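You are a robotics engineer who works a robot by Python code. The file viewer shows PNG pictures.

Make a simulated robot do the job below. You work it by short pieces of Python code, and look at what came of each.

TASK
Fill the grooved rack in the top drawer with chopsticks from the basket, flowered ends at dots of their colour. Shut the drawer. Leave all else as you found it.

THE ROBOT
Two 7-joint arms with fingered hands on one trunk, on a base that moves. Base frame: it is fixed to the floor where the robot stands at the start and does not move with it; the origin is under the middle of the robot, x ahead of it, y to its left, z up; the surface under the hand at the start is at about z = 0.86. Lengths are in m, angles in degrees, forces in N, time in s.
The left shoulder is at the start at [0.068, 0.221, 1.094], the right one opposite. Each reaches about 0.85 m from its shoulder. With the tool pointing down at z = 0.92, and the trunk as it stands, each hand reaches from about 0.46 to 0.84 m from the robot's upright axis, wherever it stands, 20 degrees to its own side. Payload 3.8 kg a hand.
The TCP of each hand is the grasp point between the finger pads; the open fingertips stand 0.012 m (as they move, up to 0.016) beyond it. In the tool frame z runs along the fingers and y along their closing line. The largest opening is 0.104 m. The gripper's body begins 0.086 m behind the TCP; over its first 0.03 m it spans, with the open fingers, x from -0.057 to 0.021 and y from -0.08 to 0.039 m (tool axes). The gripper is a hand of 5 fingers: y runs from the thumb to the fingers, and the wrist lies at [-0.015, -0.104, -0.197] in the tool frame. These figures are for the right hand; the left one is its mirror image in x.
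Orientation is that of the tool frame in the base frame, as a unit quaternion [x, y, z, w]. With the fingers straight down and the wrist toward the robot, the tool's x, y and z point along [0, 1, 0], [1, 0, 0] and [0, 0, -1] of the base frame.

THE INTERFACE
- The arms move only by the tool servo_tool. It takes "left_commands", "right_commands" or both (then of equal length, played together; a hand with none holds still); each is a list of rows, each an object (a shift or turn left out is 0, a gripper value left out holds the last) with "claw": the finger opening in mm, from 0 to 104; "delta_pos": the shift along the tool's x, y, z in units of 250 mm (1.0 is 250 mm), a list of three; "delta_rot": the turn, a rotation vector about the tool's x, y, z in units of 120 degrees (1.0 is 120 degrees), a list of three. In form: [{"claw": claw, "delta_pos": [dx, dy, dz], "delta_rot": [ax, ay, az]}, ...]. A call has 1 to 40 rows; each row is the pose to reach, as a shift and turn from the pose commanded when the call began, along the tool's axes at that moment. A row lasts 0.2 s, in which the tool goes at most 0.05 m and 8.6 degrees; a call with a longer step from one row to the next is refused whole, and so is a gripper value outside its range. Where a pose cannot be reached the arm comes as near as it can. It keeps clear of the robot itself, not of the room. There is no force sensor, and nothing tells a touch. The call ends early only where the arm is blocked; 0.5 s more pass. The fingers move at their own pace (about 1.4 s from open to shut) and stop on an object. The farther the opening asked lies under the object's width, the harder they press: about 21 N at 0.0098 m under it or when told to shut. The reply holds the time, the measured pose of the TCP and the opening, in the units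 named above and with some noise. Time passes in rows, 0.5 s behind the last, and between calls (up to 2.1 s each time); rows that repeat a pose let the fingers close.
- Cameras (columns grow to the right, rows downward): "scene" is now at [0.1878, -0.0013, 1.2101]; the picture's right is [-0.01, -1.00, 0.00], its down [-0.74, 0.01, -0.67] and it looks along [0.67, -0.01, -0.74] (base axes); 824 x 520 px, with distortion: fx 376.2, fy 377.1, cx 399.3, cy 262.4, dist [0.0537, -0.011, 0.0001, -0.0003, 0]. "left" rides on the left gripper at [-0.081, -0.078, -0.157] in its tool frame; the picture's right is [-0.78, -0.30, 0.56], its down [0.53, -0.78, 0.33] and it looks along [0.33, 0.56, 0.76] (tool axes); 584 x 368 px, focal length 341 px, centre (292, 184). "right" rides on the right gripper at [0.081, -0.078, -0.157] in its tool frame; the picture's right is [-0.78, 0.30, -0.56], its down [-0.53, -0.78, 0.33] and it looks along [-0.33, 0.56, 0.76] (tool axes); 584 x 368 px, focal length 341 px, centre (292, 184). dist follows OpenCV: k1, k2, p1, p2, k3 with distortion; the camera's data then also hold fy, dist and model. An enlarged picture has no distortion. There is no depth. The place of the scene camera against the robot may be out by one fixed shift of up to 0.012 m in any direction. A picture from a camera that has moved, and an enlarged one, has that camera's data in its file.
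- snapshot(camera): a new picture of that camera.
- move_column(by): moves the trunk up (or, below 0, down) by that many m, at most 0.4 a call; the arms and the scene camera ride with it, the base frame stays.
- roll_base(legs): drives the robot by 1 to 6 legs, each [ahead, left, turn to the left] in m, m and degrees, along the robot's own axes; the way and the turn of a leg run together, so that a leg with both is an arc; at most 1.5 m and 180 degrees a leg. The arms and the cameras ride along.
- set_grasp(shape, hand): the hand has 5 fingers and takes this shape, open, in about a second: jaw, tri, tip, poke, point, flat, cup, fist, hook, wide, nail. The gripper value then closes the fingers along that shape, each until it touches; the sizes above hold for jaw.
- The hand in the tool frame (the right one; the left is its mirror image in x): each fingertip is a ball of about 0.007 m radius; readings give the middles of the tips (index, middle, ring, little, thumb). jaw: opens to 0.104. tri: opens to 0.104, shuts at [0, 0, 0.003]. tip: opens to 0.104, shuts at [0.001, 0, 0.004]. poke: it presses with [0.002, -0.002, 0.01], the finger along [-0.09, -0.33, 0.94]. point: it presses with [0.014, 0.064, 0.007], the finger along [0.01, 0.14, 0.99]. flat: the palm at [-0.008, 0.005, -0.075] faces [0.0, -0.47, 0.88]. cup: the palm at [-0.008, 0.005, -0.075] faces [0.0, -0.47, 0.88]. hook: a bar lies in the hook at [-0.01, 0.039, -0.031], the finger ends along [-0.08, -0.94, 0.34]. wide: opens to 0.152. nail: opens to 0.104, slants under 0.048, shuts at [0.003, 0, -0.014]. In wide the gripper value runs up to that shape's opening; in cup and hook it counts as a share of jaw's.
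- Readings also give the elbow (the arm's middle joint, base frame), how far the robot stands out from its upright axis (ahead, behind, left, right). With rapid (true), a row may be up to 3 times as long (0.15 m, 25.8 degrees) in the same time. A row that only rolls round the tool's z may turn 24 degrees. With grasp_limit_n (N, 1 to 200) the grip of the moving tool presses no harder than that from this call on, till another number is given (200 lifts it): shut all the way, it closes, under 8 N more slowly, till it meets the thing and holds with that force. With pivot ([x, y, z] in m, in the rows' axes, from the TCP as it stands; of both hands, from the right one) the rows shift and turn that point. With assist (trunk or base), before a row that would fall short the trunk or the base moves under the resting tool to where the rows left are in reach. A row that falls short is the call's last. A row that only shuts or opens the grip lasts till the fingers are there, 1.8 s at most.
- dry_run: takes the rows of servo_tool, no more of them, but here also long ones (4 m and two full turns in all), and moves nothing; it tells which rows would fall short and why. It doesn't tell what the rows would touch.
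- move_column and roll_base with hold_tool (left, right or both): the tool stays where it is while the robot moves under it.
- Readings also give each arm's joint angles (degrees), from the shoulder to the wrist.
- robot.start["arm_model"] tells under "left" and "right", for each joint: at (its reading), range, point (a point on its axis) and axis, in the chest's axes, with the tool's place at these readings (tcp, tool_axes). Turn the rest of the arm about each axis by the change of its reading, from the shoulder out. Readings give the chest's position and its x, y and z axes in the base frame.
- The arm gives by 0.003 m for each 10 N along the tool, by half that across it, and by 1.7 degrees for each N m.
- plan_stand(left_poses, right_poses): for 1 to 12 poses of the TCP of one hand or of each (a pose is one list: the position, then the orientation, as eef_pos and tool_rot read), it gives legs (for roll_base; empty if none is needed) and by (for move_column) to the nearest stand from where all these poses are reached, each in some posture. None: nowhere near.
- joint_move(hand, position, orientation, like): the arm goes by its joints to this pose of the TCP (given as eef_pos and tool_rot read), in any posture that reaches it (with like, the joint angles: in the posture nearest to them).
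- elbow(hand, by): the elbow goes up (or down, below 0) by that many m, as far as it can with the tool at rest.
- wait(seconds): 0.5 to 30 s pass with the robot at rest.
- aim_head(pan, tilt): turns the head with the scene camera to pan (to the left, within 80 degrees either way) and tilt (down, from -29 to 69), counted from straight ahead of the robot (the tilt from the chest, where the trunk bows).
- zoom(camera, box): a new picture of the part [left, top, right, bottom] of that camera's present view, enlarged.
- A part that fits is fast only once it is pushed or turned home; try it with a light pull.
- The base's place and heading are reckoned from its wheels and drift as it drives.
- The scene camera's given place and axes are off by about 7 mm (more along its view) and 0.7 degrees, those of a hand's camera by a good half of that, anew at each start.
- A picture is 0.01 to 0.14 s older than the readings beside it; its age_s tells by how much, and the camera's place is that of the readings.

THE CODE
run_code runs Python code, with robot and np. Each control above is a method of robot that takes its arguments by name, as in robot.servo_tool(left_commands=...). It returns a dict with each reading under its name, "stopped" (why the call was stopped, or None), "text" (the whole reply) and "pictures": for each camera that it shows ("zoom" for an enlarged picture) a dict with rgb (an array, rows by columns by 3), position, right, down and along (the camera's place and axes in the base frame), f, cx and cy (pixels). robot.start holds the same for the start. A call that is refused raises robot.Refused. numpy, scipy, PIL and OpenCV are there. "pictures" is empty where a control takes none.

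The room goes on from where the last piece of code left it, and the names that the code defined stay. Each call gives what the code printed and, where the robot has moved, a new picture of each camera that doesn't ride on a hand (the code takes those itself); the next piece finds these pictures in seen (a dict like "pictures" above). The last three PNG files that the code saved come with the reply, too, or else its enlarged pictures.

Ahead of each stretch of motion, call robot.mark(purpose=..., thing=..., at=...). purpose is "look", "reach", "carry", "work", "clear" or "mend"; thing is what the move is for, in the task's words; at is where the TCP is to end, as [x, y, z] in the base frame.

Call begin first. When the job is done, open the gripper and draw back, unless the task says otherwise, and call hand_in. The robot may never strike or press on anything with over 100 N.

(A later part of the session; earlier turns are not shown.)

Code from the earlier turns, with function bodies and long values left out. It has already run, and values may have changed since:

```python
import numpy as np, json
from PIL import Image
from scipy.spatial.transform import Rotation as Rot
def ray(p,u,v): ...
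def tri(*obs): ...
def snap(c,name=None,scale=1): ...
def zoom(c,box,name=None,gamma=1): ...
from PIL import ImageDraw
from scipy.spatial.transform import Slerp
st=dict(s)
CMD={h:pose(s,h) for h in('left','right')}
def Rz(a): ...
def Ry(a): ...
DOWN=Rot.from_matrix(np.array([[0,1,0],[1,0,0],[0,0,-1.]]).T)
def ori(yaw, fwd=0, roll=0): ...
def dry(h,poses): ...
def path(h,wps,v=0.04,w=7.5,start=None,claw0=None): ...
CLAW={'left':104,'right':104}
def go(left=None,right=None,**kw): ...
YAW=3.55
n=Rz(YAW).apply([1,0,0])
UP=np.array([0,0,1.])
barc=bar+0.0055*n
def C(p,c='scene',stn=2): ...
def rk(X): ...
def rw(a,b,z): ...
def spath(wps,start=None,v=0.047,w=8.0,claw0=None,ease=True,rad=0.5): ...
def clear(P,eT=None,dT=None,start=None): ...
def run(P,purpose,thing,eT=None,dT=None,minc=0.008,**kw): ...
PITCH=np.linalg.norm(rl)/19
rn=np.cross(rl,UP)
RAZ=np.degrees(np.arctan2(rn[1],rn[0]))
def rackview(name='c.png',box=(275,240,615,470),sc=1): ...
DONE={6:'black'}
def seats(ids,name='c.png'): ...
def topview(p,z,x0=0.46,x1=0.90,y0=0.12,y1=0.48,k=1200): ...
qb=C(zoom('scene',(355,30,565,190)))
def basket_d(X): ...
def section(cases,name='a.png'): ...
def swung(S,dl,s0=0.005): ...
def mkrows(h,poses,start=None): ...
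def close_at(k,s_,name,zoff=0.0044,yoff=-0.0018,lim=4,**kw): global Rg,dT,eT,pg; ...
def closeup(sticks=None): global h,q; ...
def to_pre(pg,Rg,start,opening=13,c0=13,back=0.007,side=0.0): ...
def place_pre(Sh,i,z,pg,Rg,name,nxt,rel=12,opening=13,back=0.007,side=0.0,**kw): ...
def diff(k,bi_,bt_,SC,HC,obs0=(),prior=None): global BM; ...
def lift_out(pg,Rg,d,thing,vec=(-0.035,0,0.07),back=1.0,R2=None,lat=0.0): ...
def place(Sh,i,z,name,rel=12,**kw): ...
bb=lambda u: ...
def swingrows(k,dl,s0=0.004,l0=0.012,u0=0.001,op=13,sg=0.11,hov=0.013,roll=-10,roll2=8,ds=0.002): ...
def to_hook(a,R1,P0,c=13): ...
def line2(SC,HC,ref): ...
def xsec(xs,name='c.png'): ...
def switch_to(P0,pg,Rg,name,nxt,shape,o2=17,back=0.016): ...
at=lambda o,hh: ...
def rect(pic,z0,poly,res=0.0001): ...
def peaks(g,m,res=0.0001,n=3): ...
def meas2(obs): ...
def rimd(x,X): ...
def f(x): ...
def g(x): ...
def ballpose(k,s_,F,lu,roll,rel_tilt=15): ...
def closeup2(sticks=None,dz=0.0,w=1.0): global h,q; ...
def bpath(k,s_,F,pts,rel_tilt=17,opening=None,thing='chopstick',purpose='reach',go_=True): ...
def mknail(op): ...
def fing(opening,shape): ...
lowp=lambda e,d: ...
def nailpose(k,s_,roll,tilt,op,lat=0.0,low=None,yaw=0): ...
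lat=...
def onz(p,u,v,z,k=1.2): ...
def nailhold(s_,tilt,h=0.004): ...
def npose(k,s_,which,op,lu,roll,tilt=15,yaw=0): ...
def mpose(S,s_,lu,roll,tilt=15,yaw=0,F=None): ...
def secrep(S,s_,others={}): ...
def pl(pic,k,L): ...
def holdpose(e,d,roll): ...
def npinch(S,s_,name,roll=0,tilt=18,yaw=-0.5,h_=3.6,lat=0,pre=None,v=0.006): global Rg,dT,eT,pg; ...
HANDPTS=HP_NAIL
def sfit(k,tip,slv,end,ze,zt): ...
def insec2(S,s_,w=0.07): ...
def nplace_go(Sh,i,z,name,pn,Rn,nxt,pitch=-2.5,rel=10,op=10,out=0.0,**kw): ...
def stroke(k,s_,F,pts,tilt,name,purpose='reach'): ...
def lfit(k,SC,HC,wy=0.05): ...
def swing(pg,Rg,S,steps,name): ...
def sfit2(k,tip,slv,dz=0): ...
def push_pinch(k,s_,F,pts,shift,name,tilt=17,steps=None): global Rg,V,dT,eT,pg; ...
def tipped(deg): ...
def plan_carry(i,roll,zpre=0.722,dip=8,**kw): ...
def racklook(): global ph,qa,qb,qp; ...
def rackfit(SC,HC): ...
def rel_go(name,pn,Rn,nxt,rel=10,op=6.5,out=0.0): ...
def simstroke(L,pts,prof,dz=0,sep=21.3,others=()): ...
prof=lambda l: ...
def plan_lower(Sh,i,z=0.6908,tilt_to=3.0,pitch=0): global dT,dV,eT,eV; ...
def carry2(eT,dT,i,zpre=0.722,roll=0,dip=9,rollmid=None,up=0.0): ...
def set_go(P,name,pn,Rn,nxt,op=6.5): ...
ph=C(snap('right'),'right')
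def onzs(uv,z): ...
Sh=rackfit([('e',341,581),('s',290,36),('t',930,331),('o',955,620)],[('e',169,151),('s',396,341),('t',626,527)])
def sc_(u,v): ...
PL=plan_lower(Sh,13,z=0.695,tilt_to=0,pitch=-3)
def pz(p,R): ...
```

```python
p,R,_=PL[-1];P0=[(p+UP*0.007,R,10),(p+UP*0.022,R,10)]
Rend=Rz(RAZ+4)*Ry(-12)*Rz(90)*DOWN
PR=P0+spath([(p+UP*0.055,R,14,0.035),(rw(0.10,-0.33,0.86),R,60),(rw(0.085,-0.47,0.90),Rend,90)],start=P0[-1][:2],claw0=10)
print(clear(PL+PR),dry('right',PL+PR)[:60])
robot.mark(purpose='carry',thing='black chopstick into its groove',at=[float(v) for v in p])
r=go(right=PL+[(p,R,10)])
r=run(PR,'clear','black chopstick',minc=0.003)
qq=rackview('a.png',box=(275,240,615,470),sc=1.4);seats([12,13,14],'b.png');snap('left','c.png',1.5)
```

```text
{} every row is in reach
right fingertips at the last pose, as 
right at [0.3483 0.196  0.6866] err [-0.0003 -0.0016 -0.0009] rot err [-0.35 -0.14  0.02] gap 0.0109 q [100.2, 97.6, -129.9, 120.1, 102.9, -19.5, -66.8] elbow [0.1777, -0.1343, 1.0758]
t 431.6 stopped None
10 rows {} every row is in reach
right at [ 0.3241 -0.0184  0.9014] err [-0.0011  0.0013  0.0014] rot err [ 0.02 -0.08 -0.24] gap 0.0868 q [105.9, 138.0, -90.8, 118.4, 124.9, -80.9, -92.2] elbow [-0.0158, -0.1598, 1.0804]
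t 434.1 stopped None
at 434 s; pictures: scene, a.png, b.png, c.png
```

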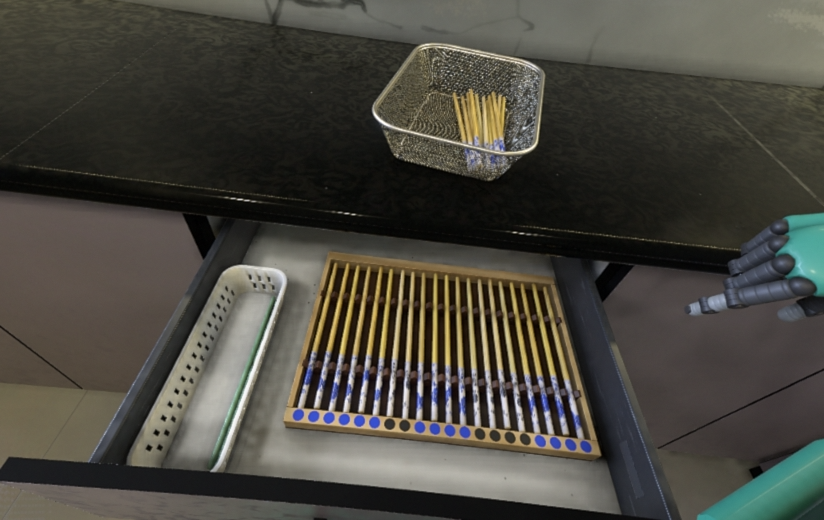

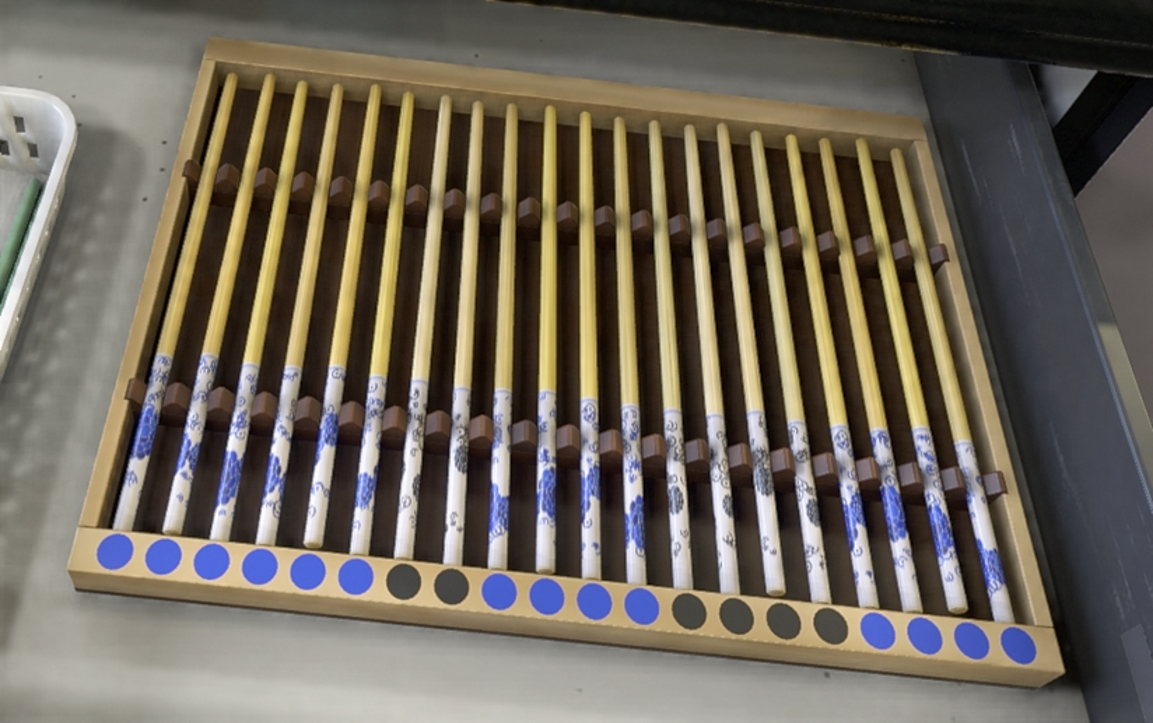

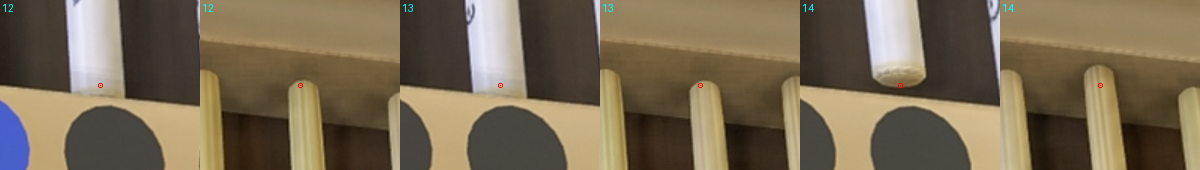

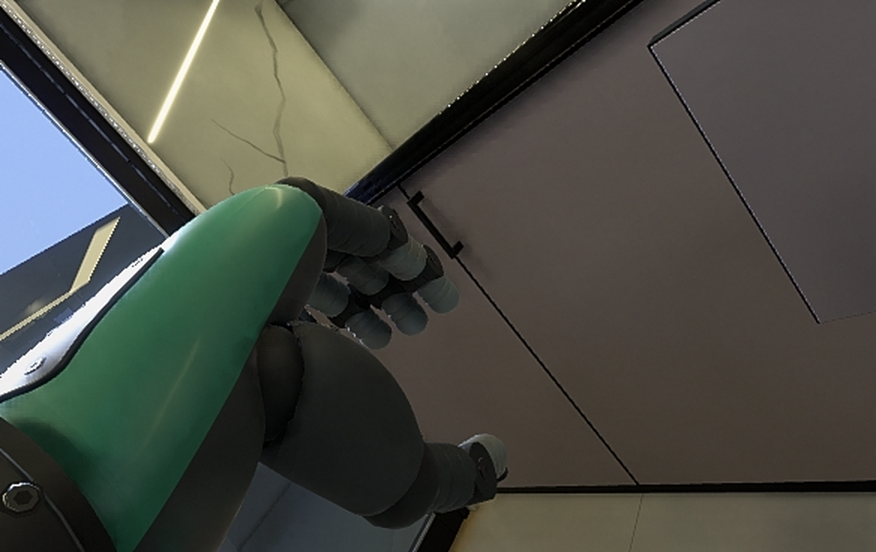

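```python
DONE[13]='black'
rackview('a.png',box=(280,345,450,452),sc=1.4);rackview('b.png',box=(440,358,610,465),sc=1.4)
mos=Image.new('RGB',(1648,330))
for j,bx in enumerate(((310,245,447,331),(435,260,572,346))):
    z_=zoom('scene',bx);mos.paste(Image.fromarray((255*(z_['rgb'][50:380]/255.)**0.75).astype(np.uint8)),(824*j,0))
mos.save('c.png')
pl_=snap('left')
for uv in((650,46),(820,323)):
    o,w=ray(pl_,uv[0]/1.5,uv[1]/1.5);X=o+w*((rw(-0.112,0,0.7)-o)@rn)/(w@rn);print(rk(X))
ps=C(snap('scene'))
for uv in((8,457),(0,473),(300,500),(300,480)):
    o,w=ray(ps,*uv);print(uv,rk(o+w*(0.816-o[2])/w[2]))
print(CMD['left'][0],CMD['left'][1].as_quat(),CLAW['left'],ori(YAW-15,58).as_quat())
```

```text
[-0.112   0.2069  0.8124]
[-0.112   0.2068  0.6281]
(8, 457) [-0.0951  0.2073  0.816 ]
(0, 473) [-0.107   0.2048  0.816 ]
(300, 500) [-0.1101 -0.0425  0.816 ]
(300, 480) [-0.0955 -0.0387  0.816 ]
[-0.0922  0.698   0.7774] [0.4659 0.8158 0.2979 0.169 ] 50.0 [0.6771 0.5537 0.3069 0.3753]
at 434 s; pictures: a.png, b.png, c.png
```

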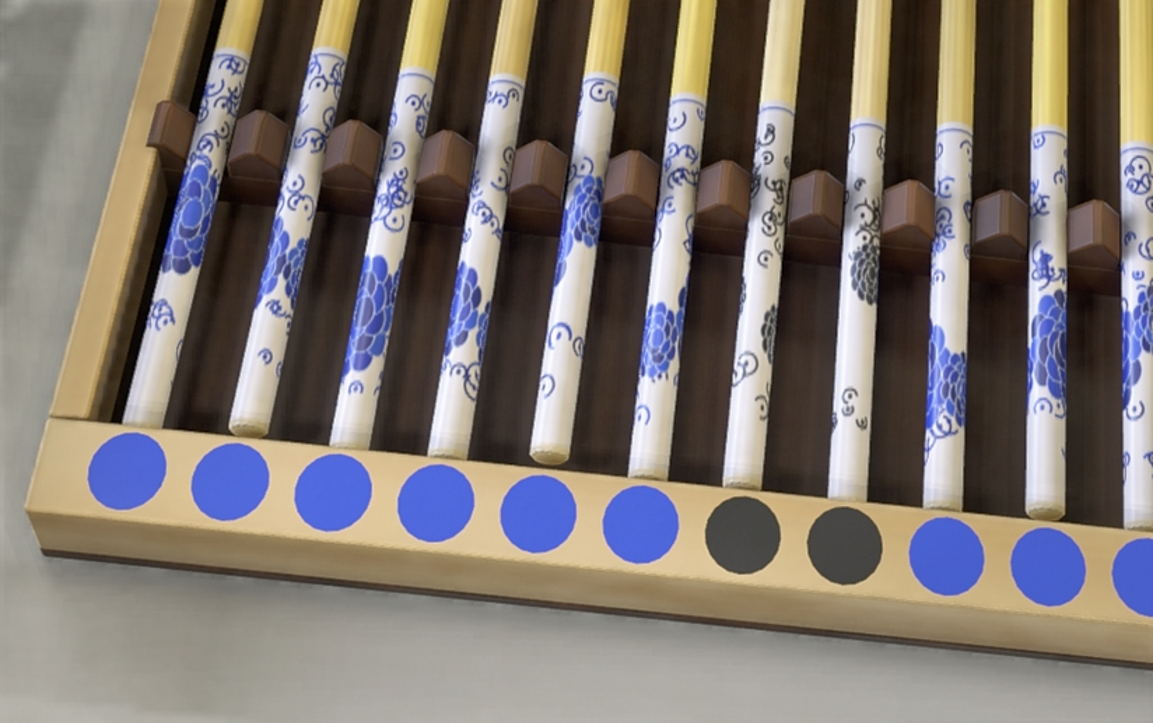

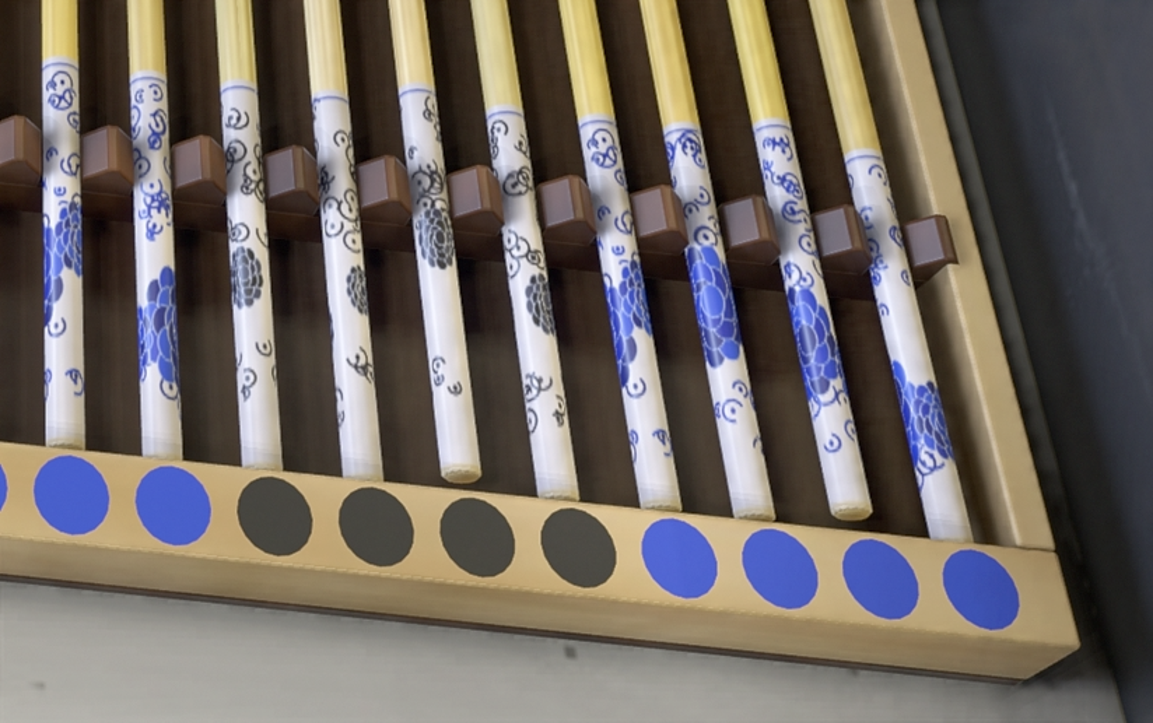

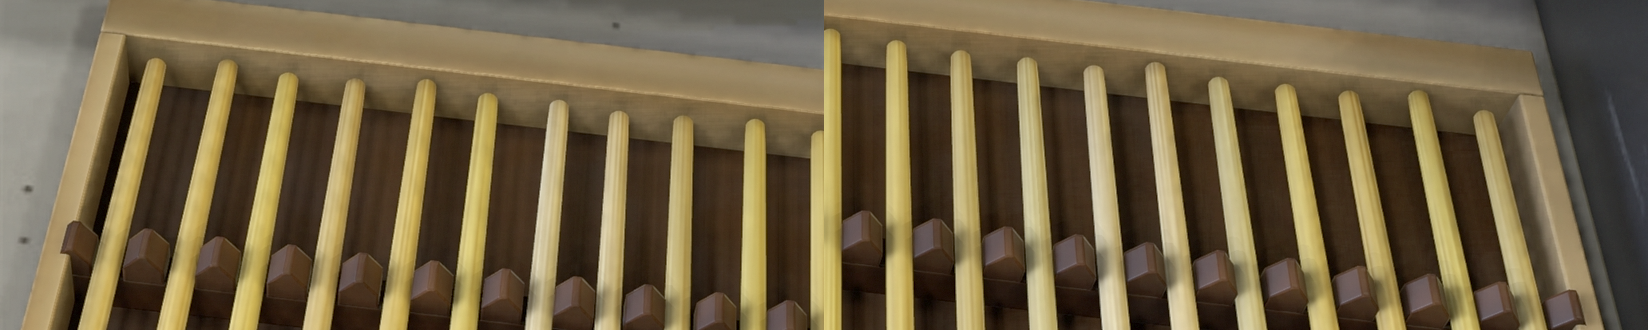

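```python
s0=robot.start['pictures']['scene'];ps=C(snap('scene'))
try: s0c=C(s0,'scene',0)
except Exception as e: print(e);s0c=s0
A=topview(s0c,0.9405);B=topview(ps,0.9405);im=Image.fromarray(np.hstack([A,B]));d=ImageDraw.Draw(im)
for off in(0,A.shape[1]):
    for y in(0.2,0.3,0.4): d.line([off+(0.48-y)*1200,0,off+(0.48-y)*1200,A.shape[0]],fill=(255,0,0))
    for x in(0.5,0.6,0.7,0.8): d.line([off,(0.9-x)*1200,off+A.shape[1],(0.9-x)*1200],fill=(255,0,0))
im.save('a.png')
def pushrows(b,z,yw,fw,a_end):
    R=ori(YAW+yw,fw);pre=rw(-0.155,b,z)
    P=path('left',[(rw(-0.2,b+0.06,z+0.01),Slerp([0,1],Rot.concatenate([CMD['left'][1],R]))(0.7),15),(pre,R,3)],v=0.035,w=7)
    aa=[-0.142,-0.133,-0.126,-0.119,-0.109,-0.095,-0.076]+list(np.arange(-0.052,a_end-0.03,0.026))+[a_end-0.02,a_end-0.008,a_end]
    return P,[(rw(a,b,z),R,3) for a in aa]
for b,z,yw,fw in((0.05,0.75,-10,58),(0.08,0.75,-12,58),(0.12,0.75,-15,55),(0.12,0.76,-15,50),(0.15,0.75,-15,55)):
    P1,P2=pushrows(b,z,yw,fw,0.2);print(b,z,yw,fw,len(P1),len(P2),dry('left',P1+P2)[:260].replace('\n',' | '))
```

```text
0.05 0.75 -10 58 8 19 every row is in reach | left fingertips at the last pose, as now bent (base frame): [[0.425, 0.499, 0.775], [0.426, 0.516, 0.775], [0.425, 0.532, 0.777], [0.417, 0.548, 0.786], [0.39, 0.509, 0.721]]
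0.08 0.75 -12 58 7 19 every row is in reach | left fingertips at the last pose, as now bent (base frame): [[0.422, 0.528, 0.775], [0.425, 0.545, 0.775], [0.424, 0.561, 0.777], [0.416, 0.578, 0.786], [0.388, 0.539, 0.721]]
0.12 0.75 -15 55 7 19 every row is in reach | left fingertips at the last pose, as now bent (base frame): [[0.421, 0.567, 0.774], [0.424, 0.583, 0.774], [0.424, 0.6, 0.776], [0.418, 0.616, 0.785], [0.384, 0.58, 0.721]]
0.12 0.76 -15 50 7 19 every row is in reach | left fingertips at the last pose, as now bent (base frame): [[0.422, 0.566, 0.782], [0.426, 0.583, 0.782], [0.426, 0.599, 0.785], [0.421, 0.616, 0.794], [0.382, 0.581, 0.733]]
0.15 0.75 -15 55 7 19 every row is in reach | left fingertips at the last pose, as now bent (base frame): [[0.419, 0.597, 0.774], [0.422, 0.613, 0.774], [0.422, 0.63, 0.776], [0.416, 0.646, 0.785], [0.382, 0.61, 0.721]]
at 434 s; pictures: scene, a.png
```

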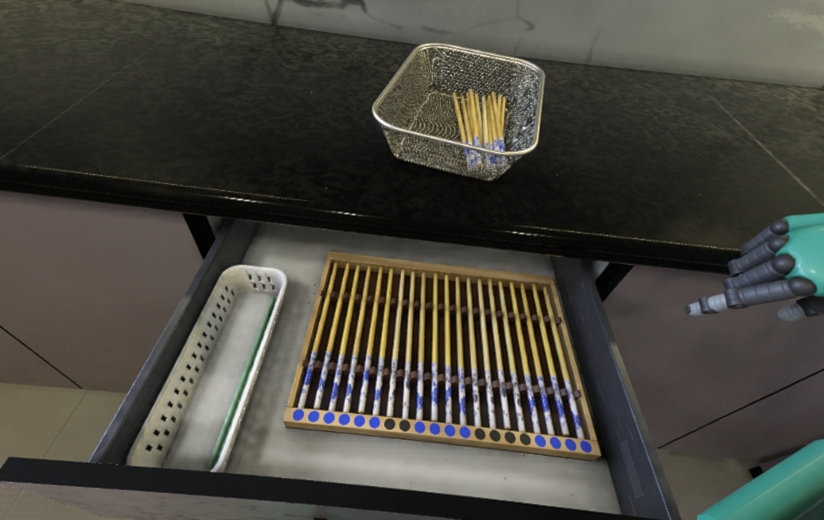

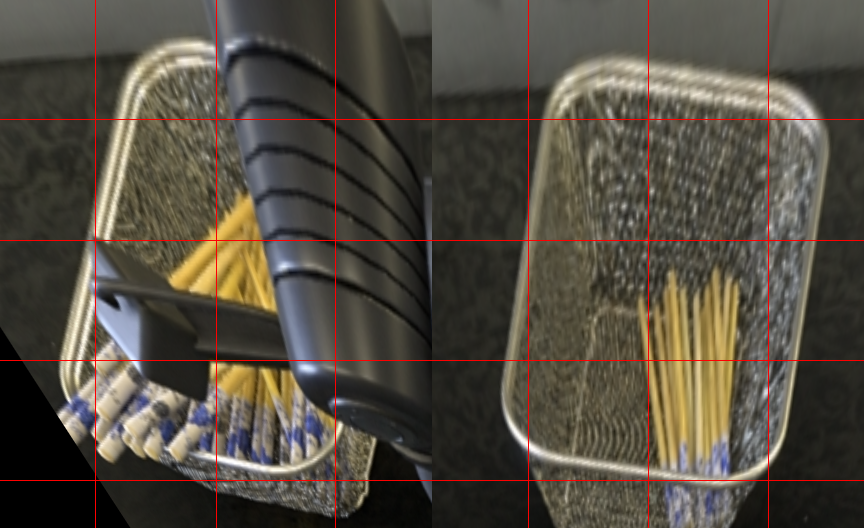

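```python
import inspect
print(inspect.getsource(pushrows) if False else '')
P1,P2=pushrows(0.05,0.75,-10,58,0.2)
print(len(P1),len(P2))
for p,R,c in [P1[0],P1[len(P1)//2],P1[-1],P2[0],P2[-1]]:
    print(np.round(p,3),np.round(rk(p),3),c)
print(dry('left',P1+P2) if len(P1+P2)<=40 else dry('left',(P1+P2)[::2]))
snap('scene','s_pre',1)
```

```text
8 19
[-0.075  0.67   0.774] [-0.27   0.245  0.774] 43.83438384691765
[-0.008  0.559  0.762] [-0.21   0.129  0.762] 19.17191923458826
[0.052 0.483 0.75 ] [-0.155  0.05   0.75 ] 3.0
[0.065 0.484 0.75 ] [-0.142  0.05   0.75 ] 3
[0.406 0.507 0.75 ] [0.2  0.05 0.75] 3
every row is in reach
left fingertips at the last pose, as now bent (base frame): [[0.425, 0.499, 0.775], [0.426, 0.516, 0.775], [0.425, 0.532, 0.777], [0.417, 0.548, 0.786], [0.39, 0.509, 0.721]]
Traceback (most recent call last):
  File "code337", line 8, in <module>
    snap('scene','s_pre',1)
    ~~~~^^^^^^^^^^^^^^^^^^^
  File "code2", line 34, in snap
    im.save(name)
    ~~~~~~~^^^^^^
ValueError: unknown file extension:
at 434 s; pictures: scene
```

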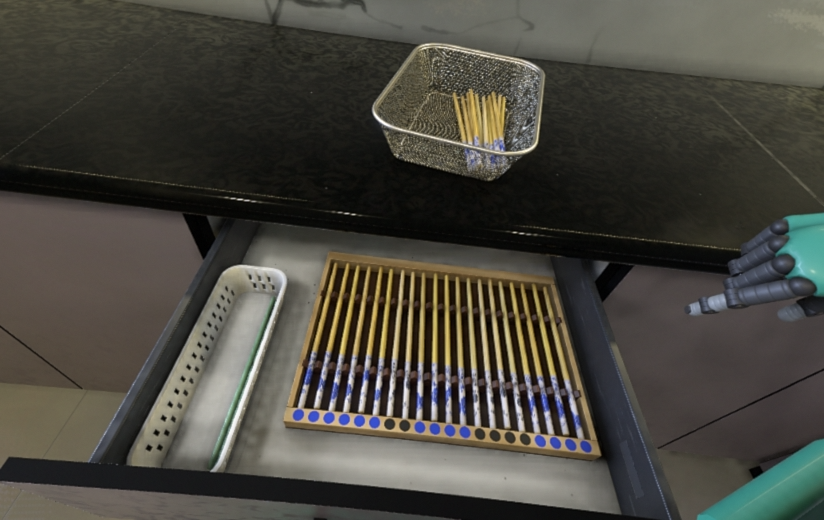

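```python
r=robot.zoom(camera='scene',box=[275,330,445,450])
r2=robot.zoom(camera='scene',box=[435,345,605,465])
r3=robot.zoom(camera='scene',box=[270,230,620,470])
```

```text
at 434 s; pictures: 2050_zoom.png, 2051_zoom.png, 2052_zoom.png
```

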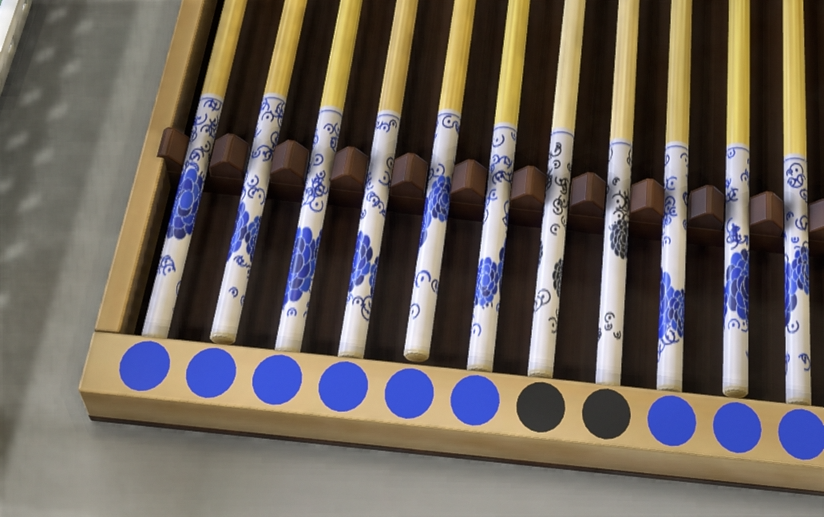

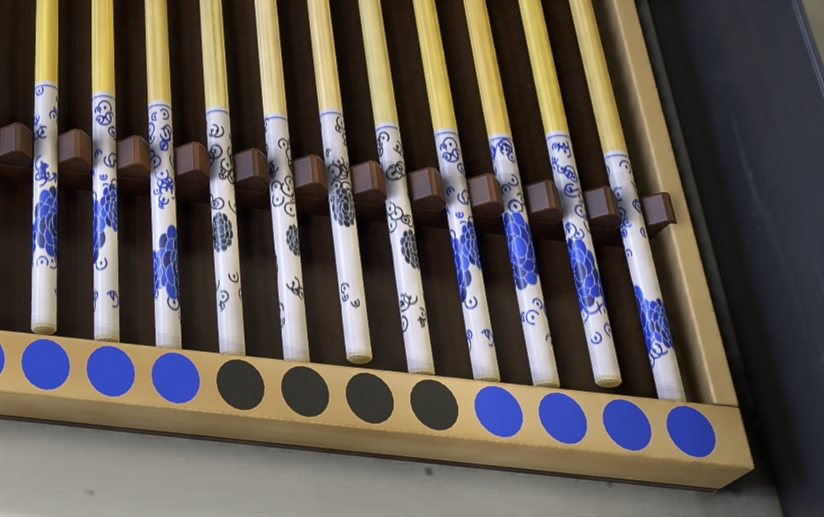

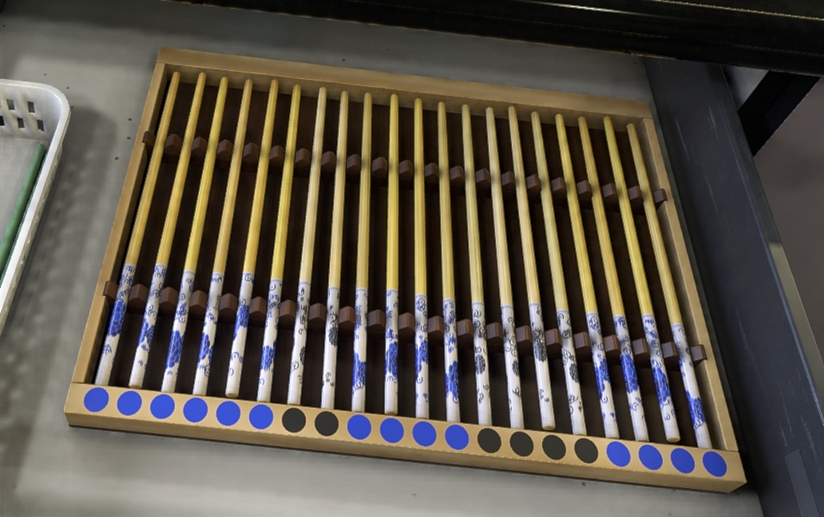

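```python
for k,v in list(globals().items()):
    if ('bar' in k.lower() or 'hand' in k.lower()) and not callable(v):
        try:
            a=np.array(v,dtype=float)
            print(k,a.round(3) if a.size<20 else a.shape, np.round(rk(a),3) if a.shape==(3,) else '')
        except Exception as e: print(k,type(v))
print([np.round(rk(p)[0],3) for p,R,c in P2])
from PIL import Image
im=robot.start['pictures']['scene']['rgb']
Image.fromarray(im).save('start_scene.png')
r=robot.snapshot(camera='left')
Image.fromarray(r['pictures']['left']['rgb']).save('left_now.png')
```

```text
bar [0.413 0.331 0.746] [ 0.196 -0.126  0.746]
barc [0.419 0.331 0.746] [ 0.201 -0.126  0.746]
HANDPTS (28, 4) 
[np.float64(-0.142), np.float64(-0.133), np.float64(-0.126), np.float64(-0.119), np.float64(-0.109), np.float64(-0.095), np.float64(-0.076), np.float64(-0.052), np.float64(-0.026), np.float64(0.0), np.float64(0.026), np.float64(0.052), np.float64(0.078), np.float64(0.104), np.float64(0.13), np.float64(0.156), np.float64(0.18), np.float64(0.192), np.float64(0.2)]
at 434 s; pictures: start_scene.png, left_now.png
```

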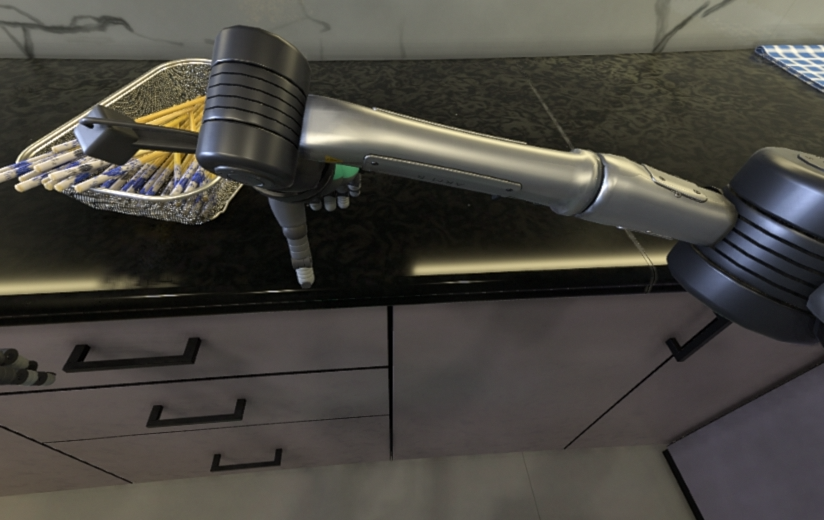

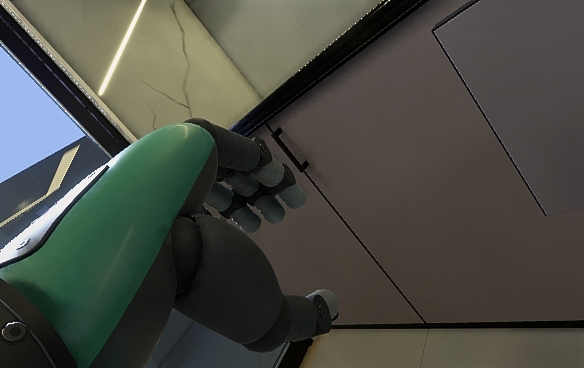

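```python
for z in (0.74,0.73):
    Q1,Q2=pushrows(0.05,z,-10,58,0.217)
    print(z,dry('left',Q1+Q2))
print(HANDPTS.round(3))
```

```text
0.74 every row is in reach
left fingertips at the last pose, as now bent (base frame): [[0.441, 0.5, 0.765], [0.443, 0.517, 0.765], [0.442, 0.533, 0.767], [0.434, 0.549, 0.776], [0.407, 0.51, 0.711]]
0.73 every row is in reach
left fingertips at the last pose, as now bent (base frame): [[0.442, 0.5, 0.755], [0.443, 0.517, 0.755], [0.442, 0.533, 0.757], [0.434, 0.549, 0.766], [0.407, 0.51, 0.701]]
[[ 0.081 -0.078 -0.157  0.03 ]
 [ 0.04  -0.09  -0.16   0.015]
 [-0.015 -0.104 -0.197  0.05 ]
 [-0.015 -0.08  -0.15   0.04 ]
 [ 0.    -0.05  -0.11   0.028]
 [-0.035 -0.05  -0.11   0.025]
 [ 0.005  0.015 -0.08   0.02 ]
 [-0.04   0.012 -0.08   0.02 ]
 [ 0.    -0.04  -0.06   0.017]
 [ 0.002  0.007 -0.014  0.007]
 [ 0.002  0.015 -0.014  0.007]
 [ 0.002  0.023 -0.015  0.007]
 [ 0.002  0.031 -0.024  0.007]
 [ 0.002  0.039 -0.033  0.008]
 [ 0.002  0.004 -0.007  0.001]
 [ 0.002  0.008 -0.007  0.001]
 [ 0.002 -0.011 -0.014  0.007]
 [ 0.002 -0.019 -0.016  0.007]
 [ 0.002 -0.027 -0.019  0.007]
 [ 0.002 -0.035 -0.021  0.008]
 [ 0.002 -0.04  -0.036  0.008]
 [ 0.002 -0.045 -0.051  0.012]
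 [ 0.002 -0.007 -0.006  0.001]
 [ 0.002 -0.012 -0.006  0.001]
 [-0.012  0.028 -0.028  0.009]
 [-0.012  0.008 -0.026  0.009]
 [-0.03   0.025 -0.033  0.009]
 [-0.03   0.006 -0.032  0.009]]
at 434 s; pictures: scene
```

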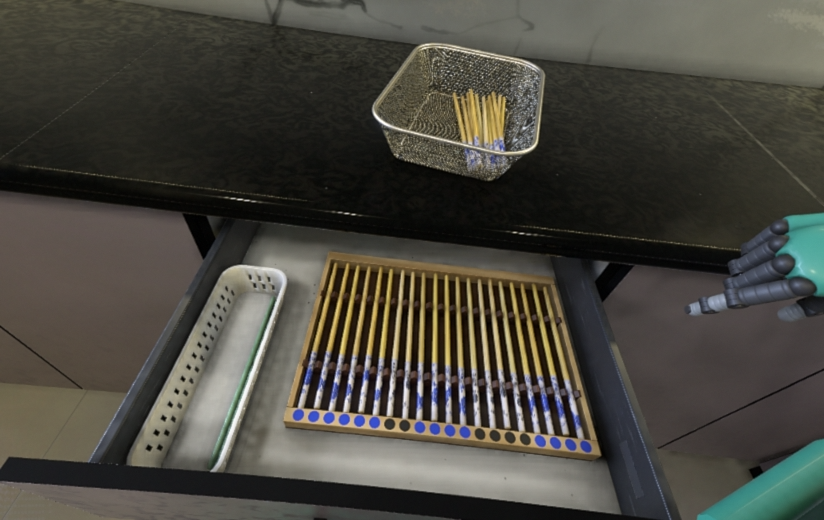

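```python
P1,P2=pushrows(0.05,0.735,-10,58,0.2)
robot.mark(purpose='reach',thing='top drawer',at=[float(x) for x in P1[-1][0]])
r=go(left=P1)
print(r['stopped'] if isinstance(r,dict) else r)
if not (isinstance(r,dict) and r['stopped']):
    robot.mark(purpose='work',thing='top drawer',at=[float(x) for x in P2[-1][0]])
    r=go(left=P2)
    print(r['text'] if isinstance(r,dict) else r)
r=robot.snapshot(camera='left')
Image.fromarray(r['pictures']['left']['rgb']).save('left_now.png')
```

```text
left at [0.0499 0.4841 0.7343] err [-0.0018  0.0006 -0.0007] rot err [0.13 0.21 0.21] gap 0.0063 q [-26.5, 60.9, -44.0, 125.0, 47.4, 47.1, -35.5] elbow [-0.3786, 0.6727, 0.9523]
t 436.2 stopped None
None
left at [0.4059 0.507  0.7374] err [-0.0001  0.0003  0.0024] rot err [-0.08  0.16  0.1 ] gap 0.0034 q [27.7, 15.9, -48.8, 83.4, 52.0, 13.6, -29.3] elbow [-0.1279, 0.6061, 0.8227]
t 440.6 stopped None
clock: 440.6
left_eef_pos: [0.4059, 0.507, 0.7374]
left_tool_rot: [0.652, 0.584, 0.322, 0.361]
left_finger_gap: 0.0034
left_shape: jaw
left_fingertips: [[-0.0064, 0.0095, 0.0037], [0.0109, 0.0111, 0.0053], [0.0286, 0.009, -0.0003], [0.0418, 0.0109, -0.0125], [-0.0001, -0.0092, 0.0037]]
left_joint angles: [27.7, 15.9, -48.8, 83.4, 52.0, 13.6, -29.3]
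left_elbow: [-0.1279, 0.6061, 0.8227]
right_eef_pos: [0.3243, -0.0185, 0.8997]
right_tool_rot: [-0.069, 0.992, 0.006, 0.103]
right_finger_gap: 0.0905
right_shape: nail
right_fingertips: [[-0.0008, 0.052, 0.0044], [-0.0084, -0.004, -0.047], [-0.0258, -0.0073, -0.0557], [-0.0363, -0.0092, -0.0622], [-0.0002, -0.0522, 0.0024]]
right_joint angles: [105.9, 137.8, -90.3, 118.2, 125.1, -81.5, -92.5]
right_elbow: [-0.0109, -0.1594, 1.0755]
left joints allow a turn about the tool's z of: [290.0, -30.0]
trunk travel left (down, up): [-0.176, 0.281]
robot x, y, heading: [-0.1289, 0.2808, 30.8]
stands out: [0.607, 0.361, 0.357, 0.638]
chest position: [-0.1042, 0.2981, 1.0999]
chest axes: [[0.8406, 0.5015, -0.2046], [-0.5123, 0.8588, 0.0001], [0.1758, 0.1048, 0.9788]]
head pan, tilt: [-24.0, 37.0]
at 441 s; pictures: scene, left_now.png
```

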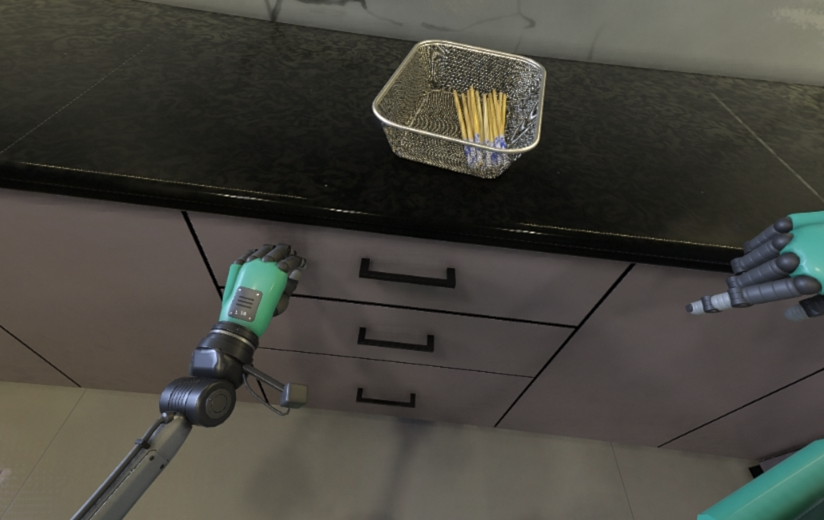

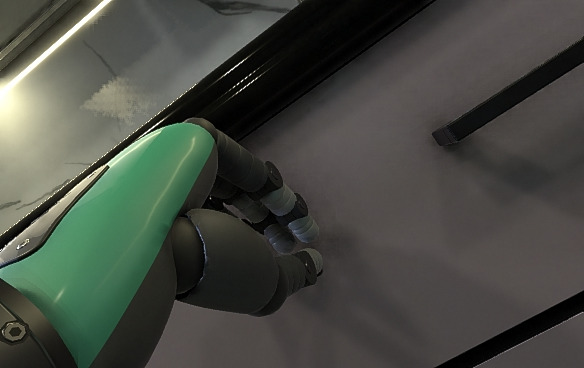

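```python
za=robot.zoom(camera='scene',box=[500,240,660,400])
zb=robot.zoom(camera='scene',box=[160,190,320,330])
zc=robot.zoom(camera='scene',box=[330,240,490,420])
```

```text
at 441 s; pictures: 2061_zoom.png, 2062_zoom.png, 2063_zoom.png
```

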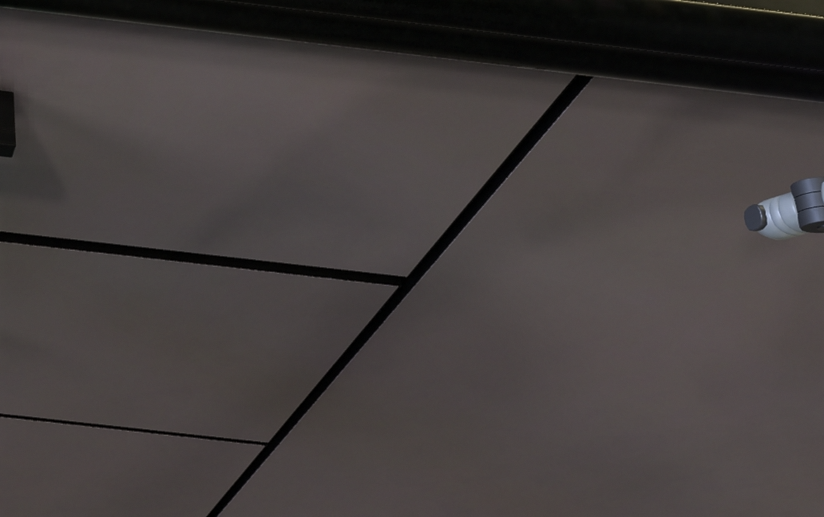

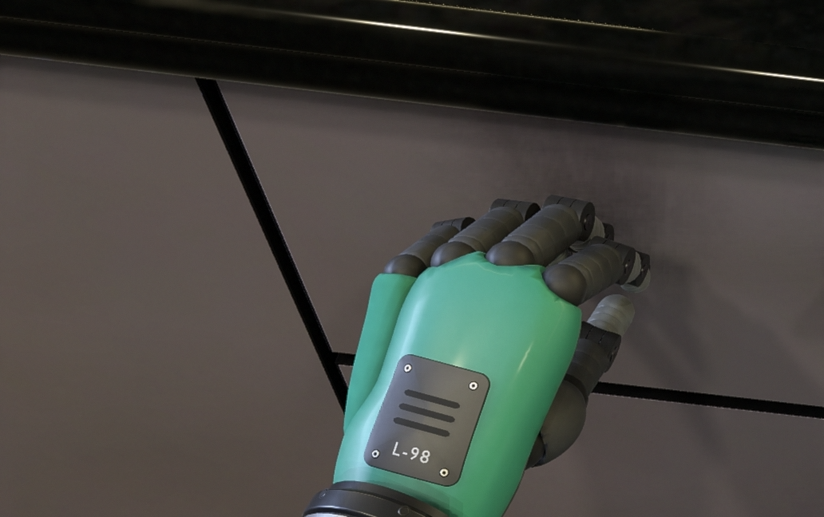

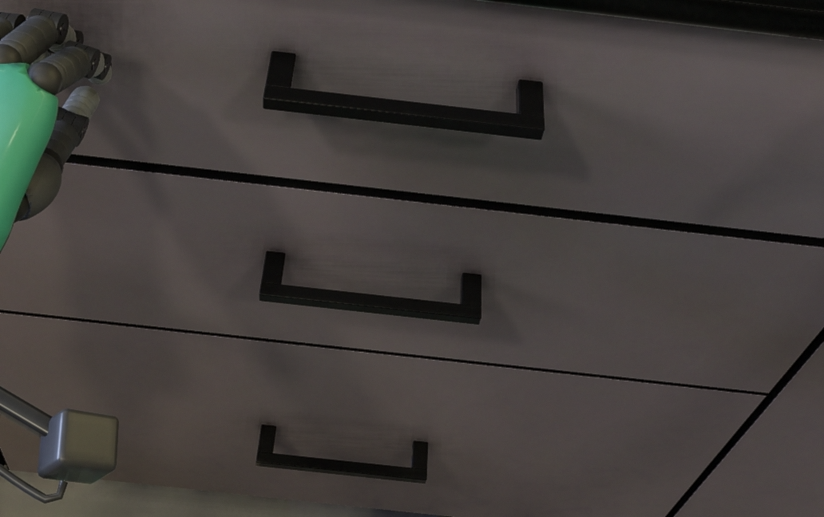

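```python
def edges(pic,rows,x0f,w=30):
    g=pic['rgb'].astype(float).mean(2); out=[]
    for y in rows:
        xc=int(x0f(y)); seg=g[y,xc-w:xc+w]
        lo=seg.min(); i=seg.argmin(); hiL=np.median(seg[:8]); hiR=np.median(seg[-8:])
        tl=(lo+hiL)/2; tr=(lo+hiR)/2
        j=i
        while seg[j]<tl: j-=1
        xl=j+(seg[j]-tl)/(seg[j]-seg[j+1])
        j=i
        while seg[j]<tr: j+=1
        xr=j-(seg[j]-tr)/(seg[j]-seg[j-1])
        out.append((y,xc-w+xl,xc-w+xr))
    return np.array(out)
pic=za['pictures']['zoom']
f0=lambda y:583+(y-76)*(211-583)/(516-76)
def onplane(pic,u,v,a):
    d=np.array(pic['right'])*(u-pic['cx'])/pic['f']+np.array(pic['down'])*(v-pic['cy'])/pic['f']+np.array(pic['along'])
    o=np.array(pic['position']); o2=np.array(rk(o)); d2=np.array(rk(o+d))-o2
    t=(a-o2[0])/d2[0]; return o2+t*d2,d2
for name,rows in (('top',range(95,255,4)),('mid',range(305,425,4)),('low',range(460,510,4))):
    E=edges(pic,rows,f0)
    L=np.array([onplane(pic,x,y,0.228)[0] for y,x,_ in E]); Rr=np.array([onplane(pic,x,y,0.228)[0] for y,_,x in E])
    d=onplane(pic,E[0,1],E[0,0],0.228)[1]
    print(name,'drawer edge b',L[:,1].mean().round(4),'door edge b',Rr[:,1].mean().round(4),'gap',(L[:,1]-Rr[:,1]).mean().round(4),'z',L[[0,-1],2].round(3),'db/da',(d[1]/d[0]).round(2))
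```

```text
top drawer edge b -0.4412 door edge b -0.4489 gap 0.0077 z [0.807 0.677] db/da -0.87
mid drawer edge b -0.4359 door edge b -0.4434 gap 0.0075 z [0.622 0.476] db/da -0.86
low drawer edge b -0.431 door edge b -0.4383 gap 0.0073 z [0.416 0.333] db/da -0.85
at 441 s; pictures: none, as the robot has not moved
```

```python
p,R,c=P2[-1]
back=[0.012,0.04,0.075,0.11,0.138,0.155,0.16]
claws=[3,15,35,55,75,90,90]
P3=[(np.array(rw(0.2-d,0.05,0.735+0.1*d)),R,k) for d,k in zip(back,claws)]
print(dry('left',P3))
robot.mark(purpose='clear',thing='top drawer',at=[float(x) for x in P3[-1][0]])
r=go(left=P3)
za=robot.zoom(camera='scene',box=[500,240,660,400])
zb=robot.zoom(camera='scene',box=[160,190,320,330])
zc=robot.zoom(camera='scene',box=[350,25,570,195])
pic=za['pictures']['zoom']
for name,rows in (('top',range(95,255,4)),('mid',range(305,425,4)),('low',range(460,510,4))):
    E=edges(pic,rows,f0)
    L=np.array([onplane(pic,x,y,0.228)[0] for y,x,_ in E]); Rr=np.array([onplane(pic,x,y,0.228)[0] for y,_,x in E])
    print(name,'gap',(L[:,1]-Rr[:,1]).mean().round(4))
```

```text
every row is in reach
left fingertips at the last pose, as now bent (base frame): [[0.253, 0.49, 0.757], [0.255, 0.507, 0.757], [0.253, 0.524, 0.759], [0.245, 0.539, 0.768], [0.243, 0.497, 0.742]]
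left at [0.2451 0.4971 0.7523] err [-0.0012  0.0009  0.0013] rot err [-0.08  0.16  0.1 ] gap 0.0873 q [-0.3, 33.7, -40.8, 114.6, 55.2, 15.6, -38.9] elbow [-0.2853, 0.6147, 0.8397]
t 442.7 stopped None
top gap 0.0077
mid gap 0.0075
low gap 0.0073
at 443 s; pictures: scene, 2066_zoom.png, 2067_zoom.png, 2068_zoom.png
```

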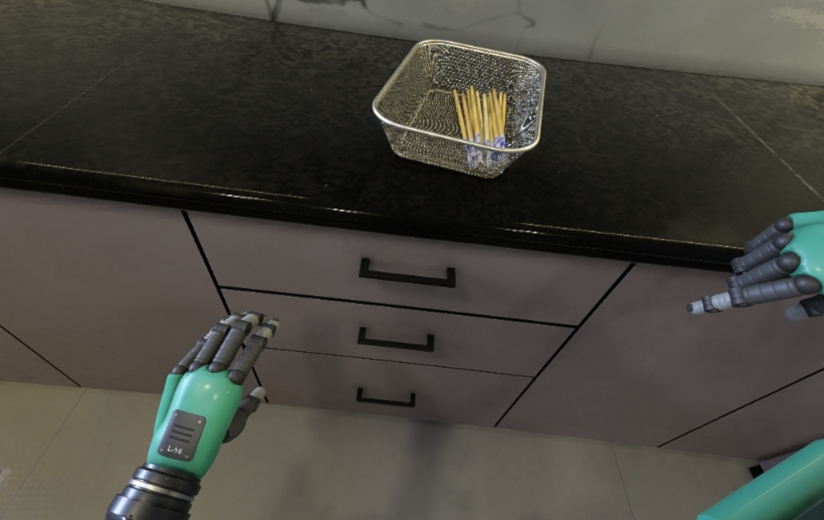

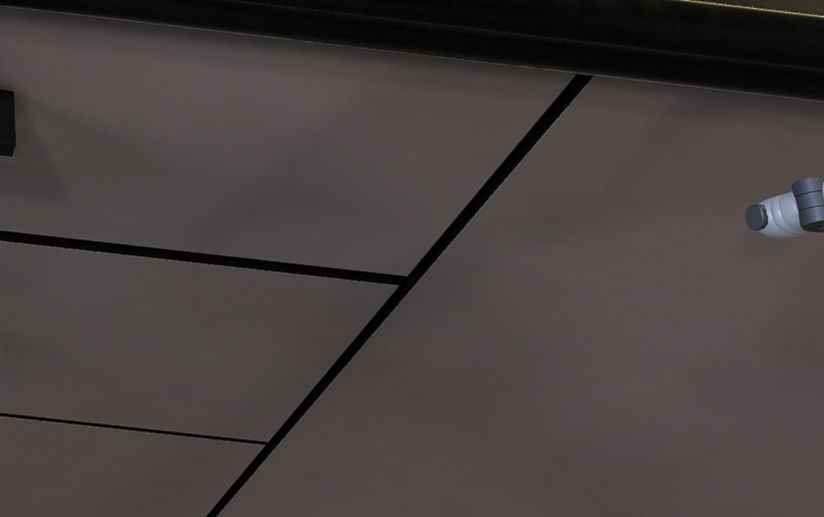

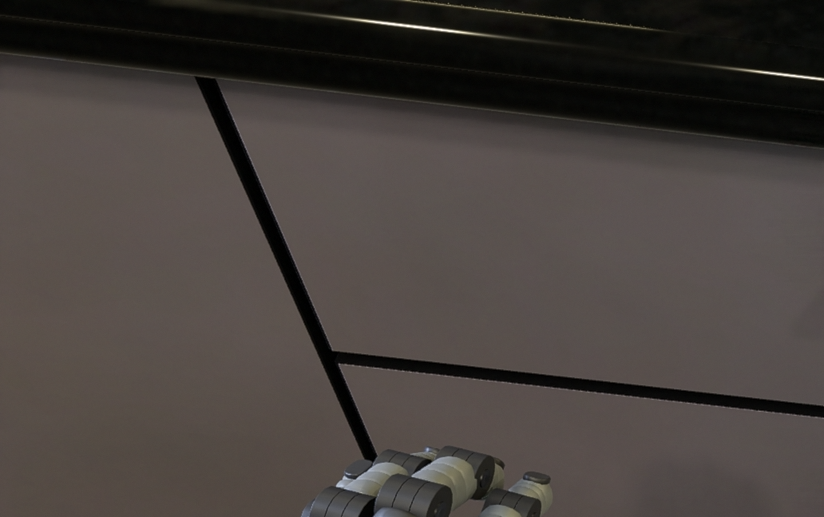

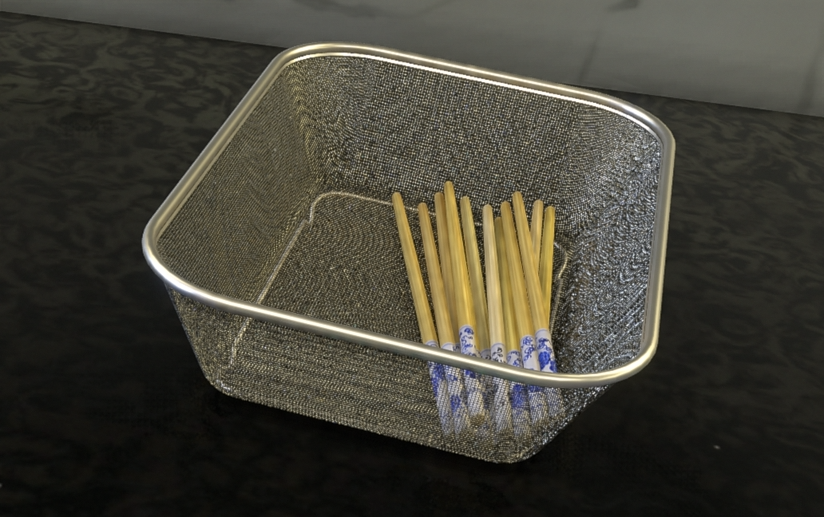

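Request:
hand_in()

```text
Handed in.
```

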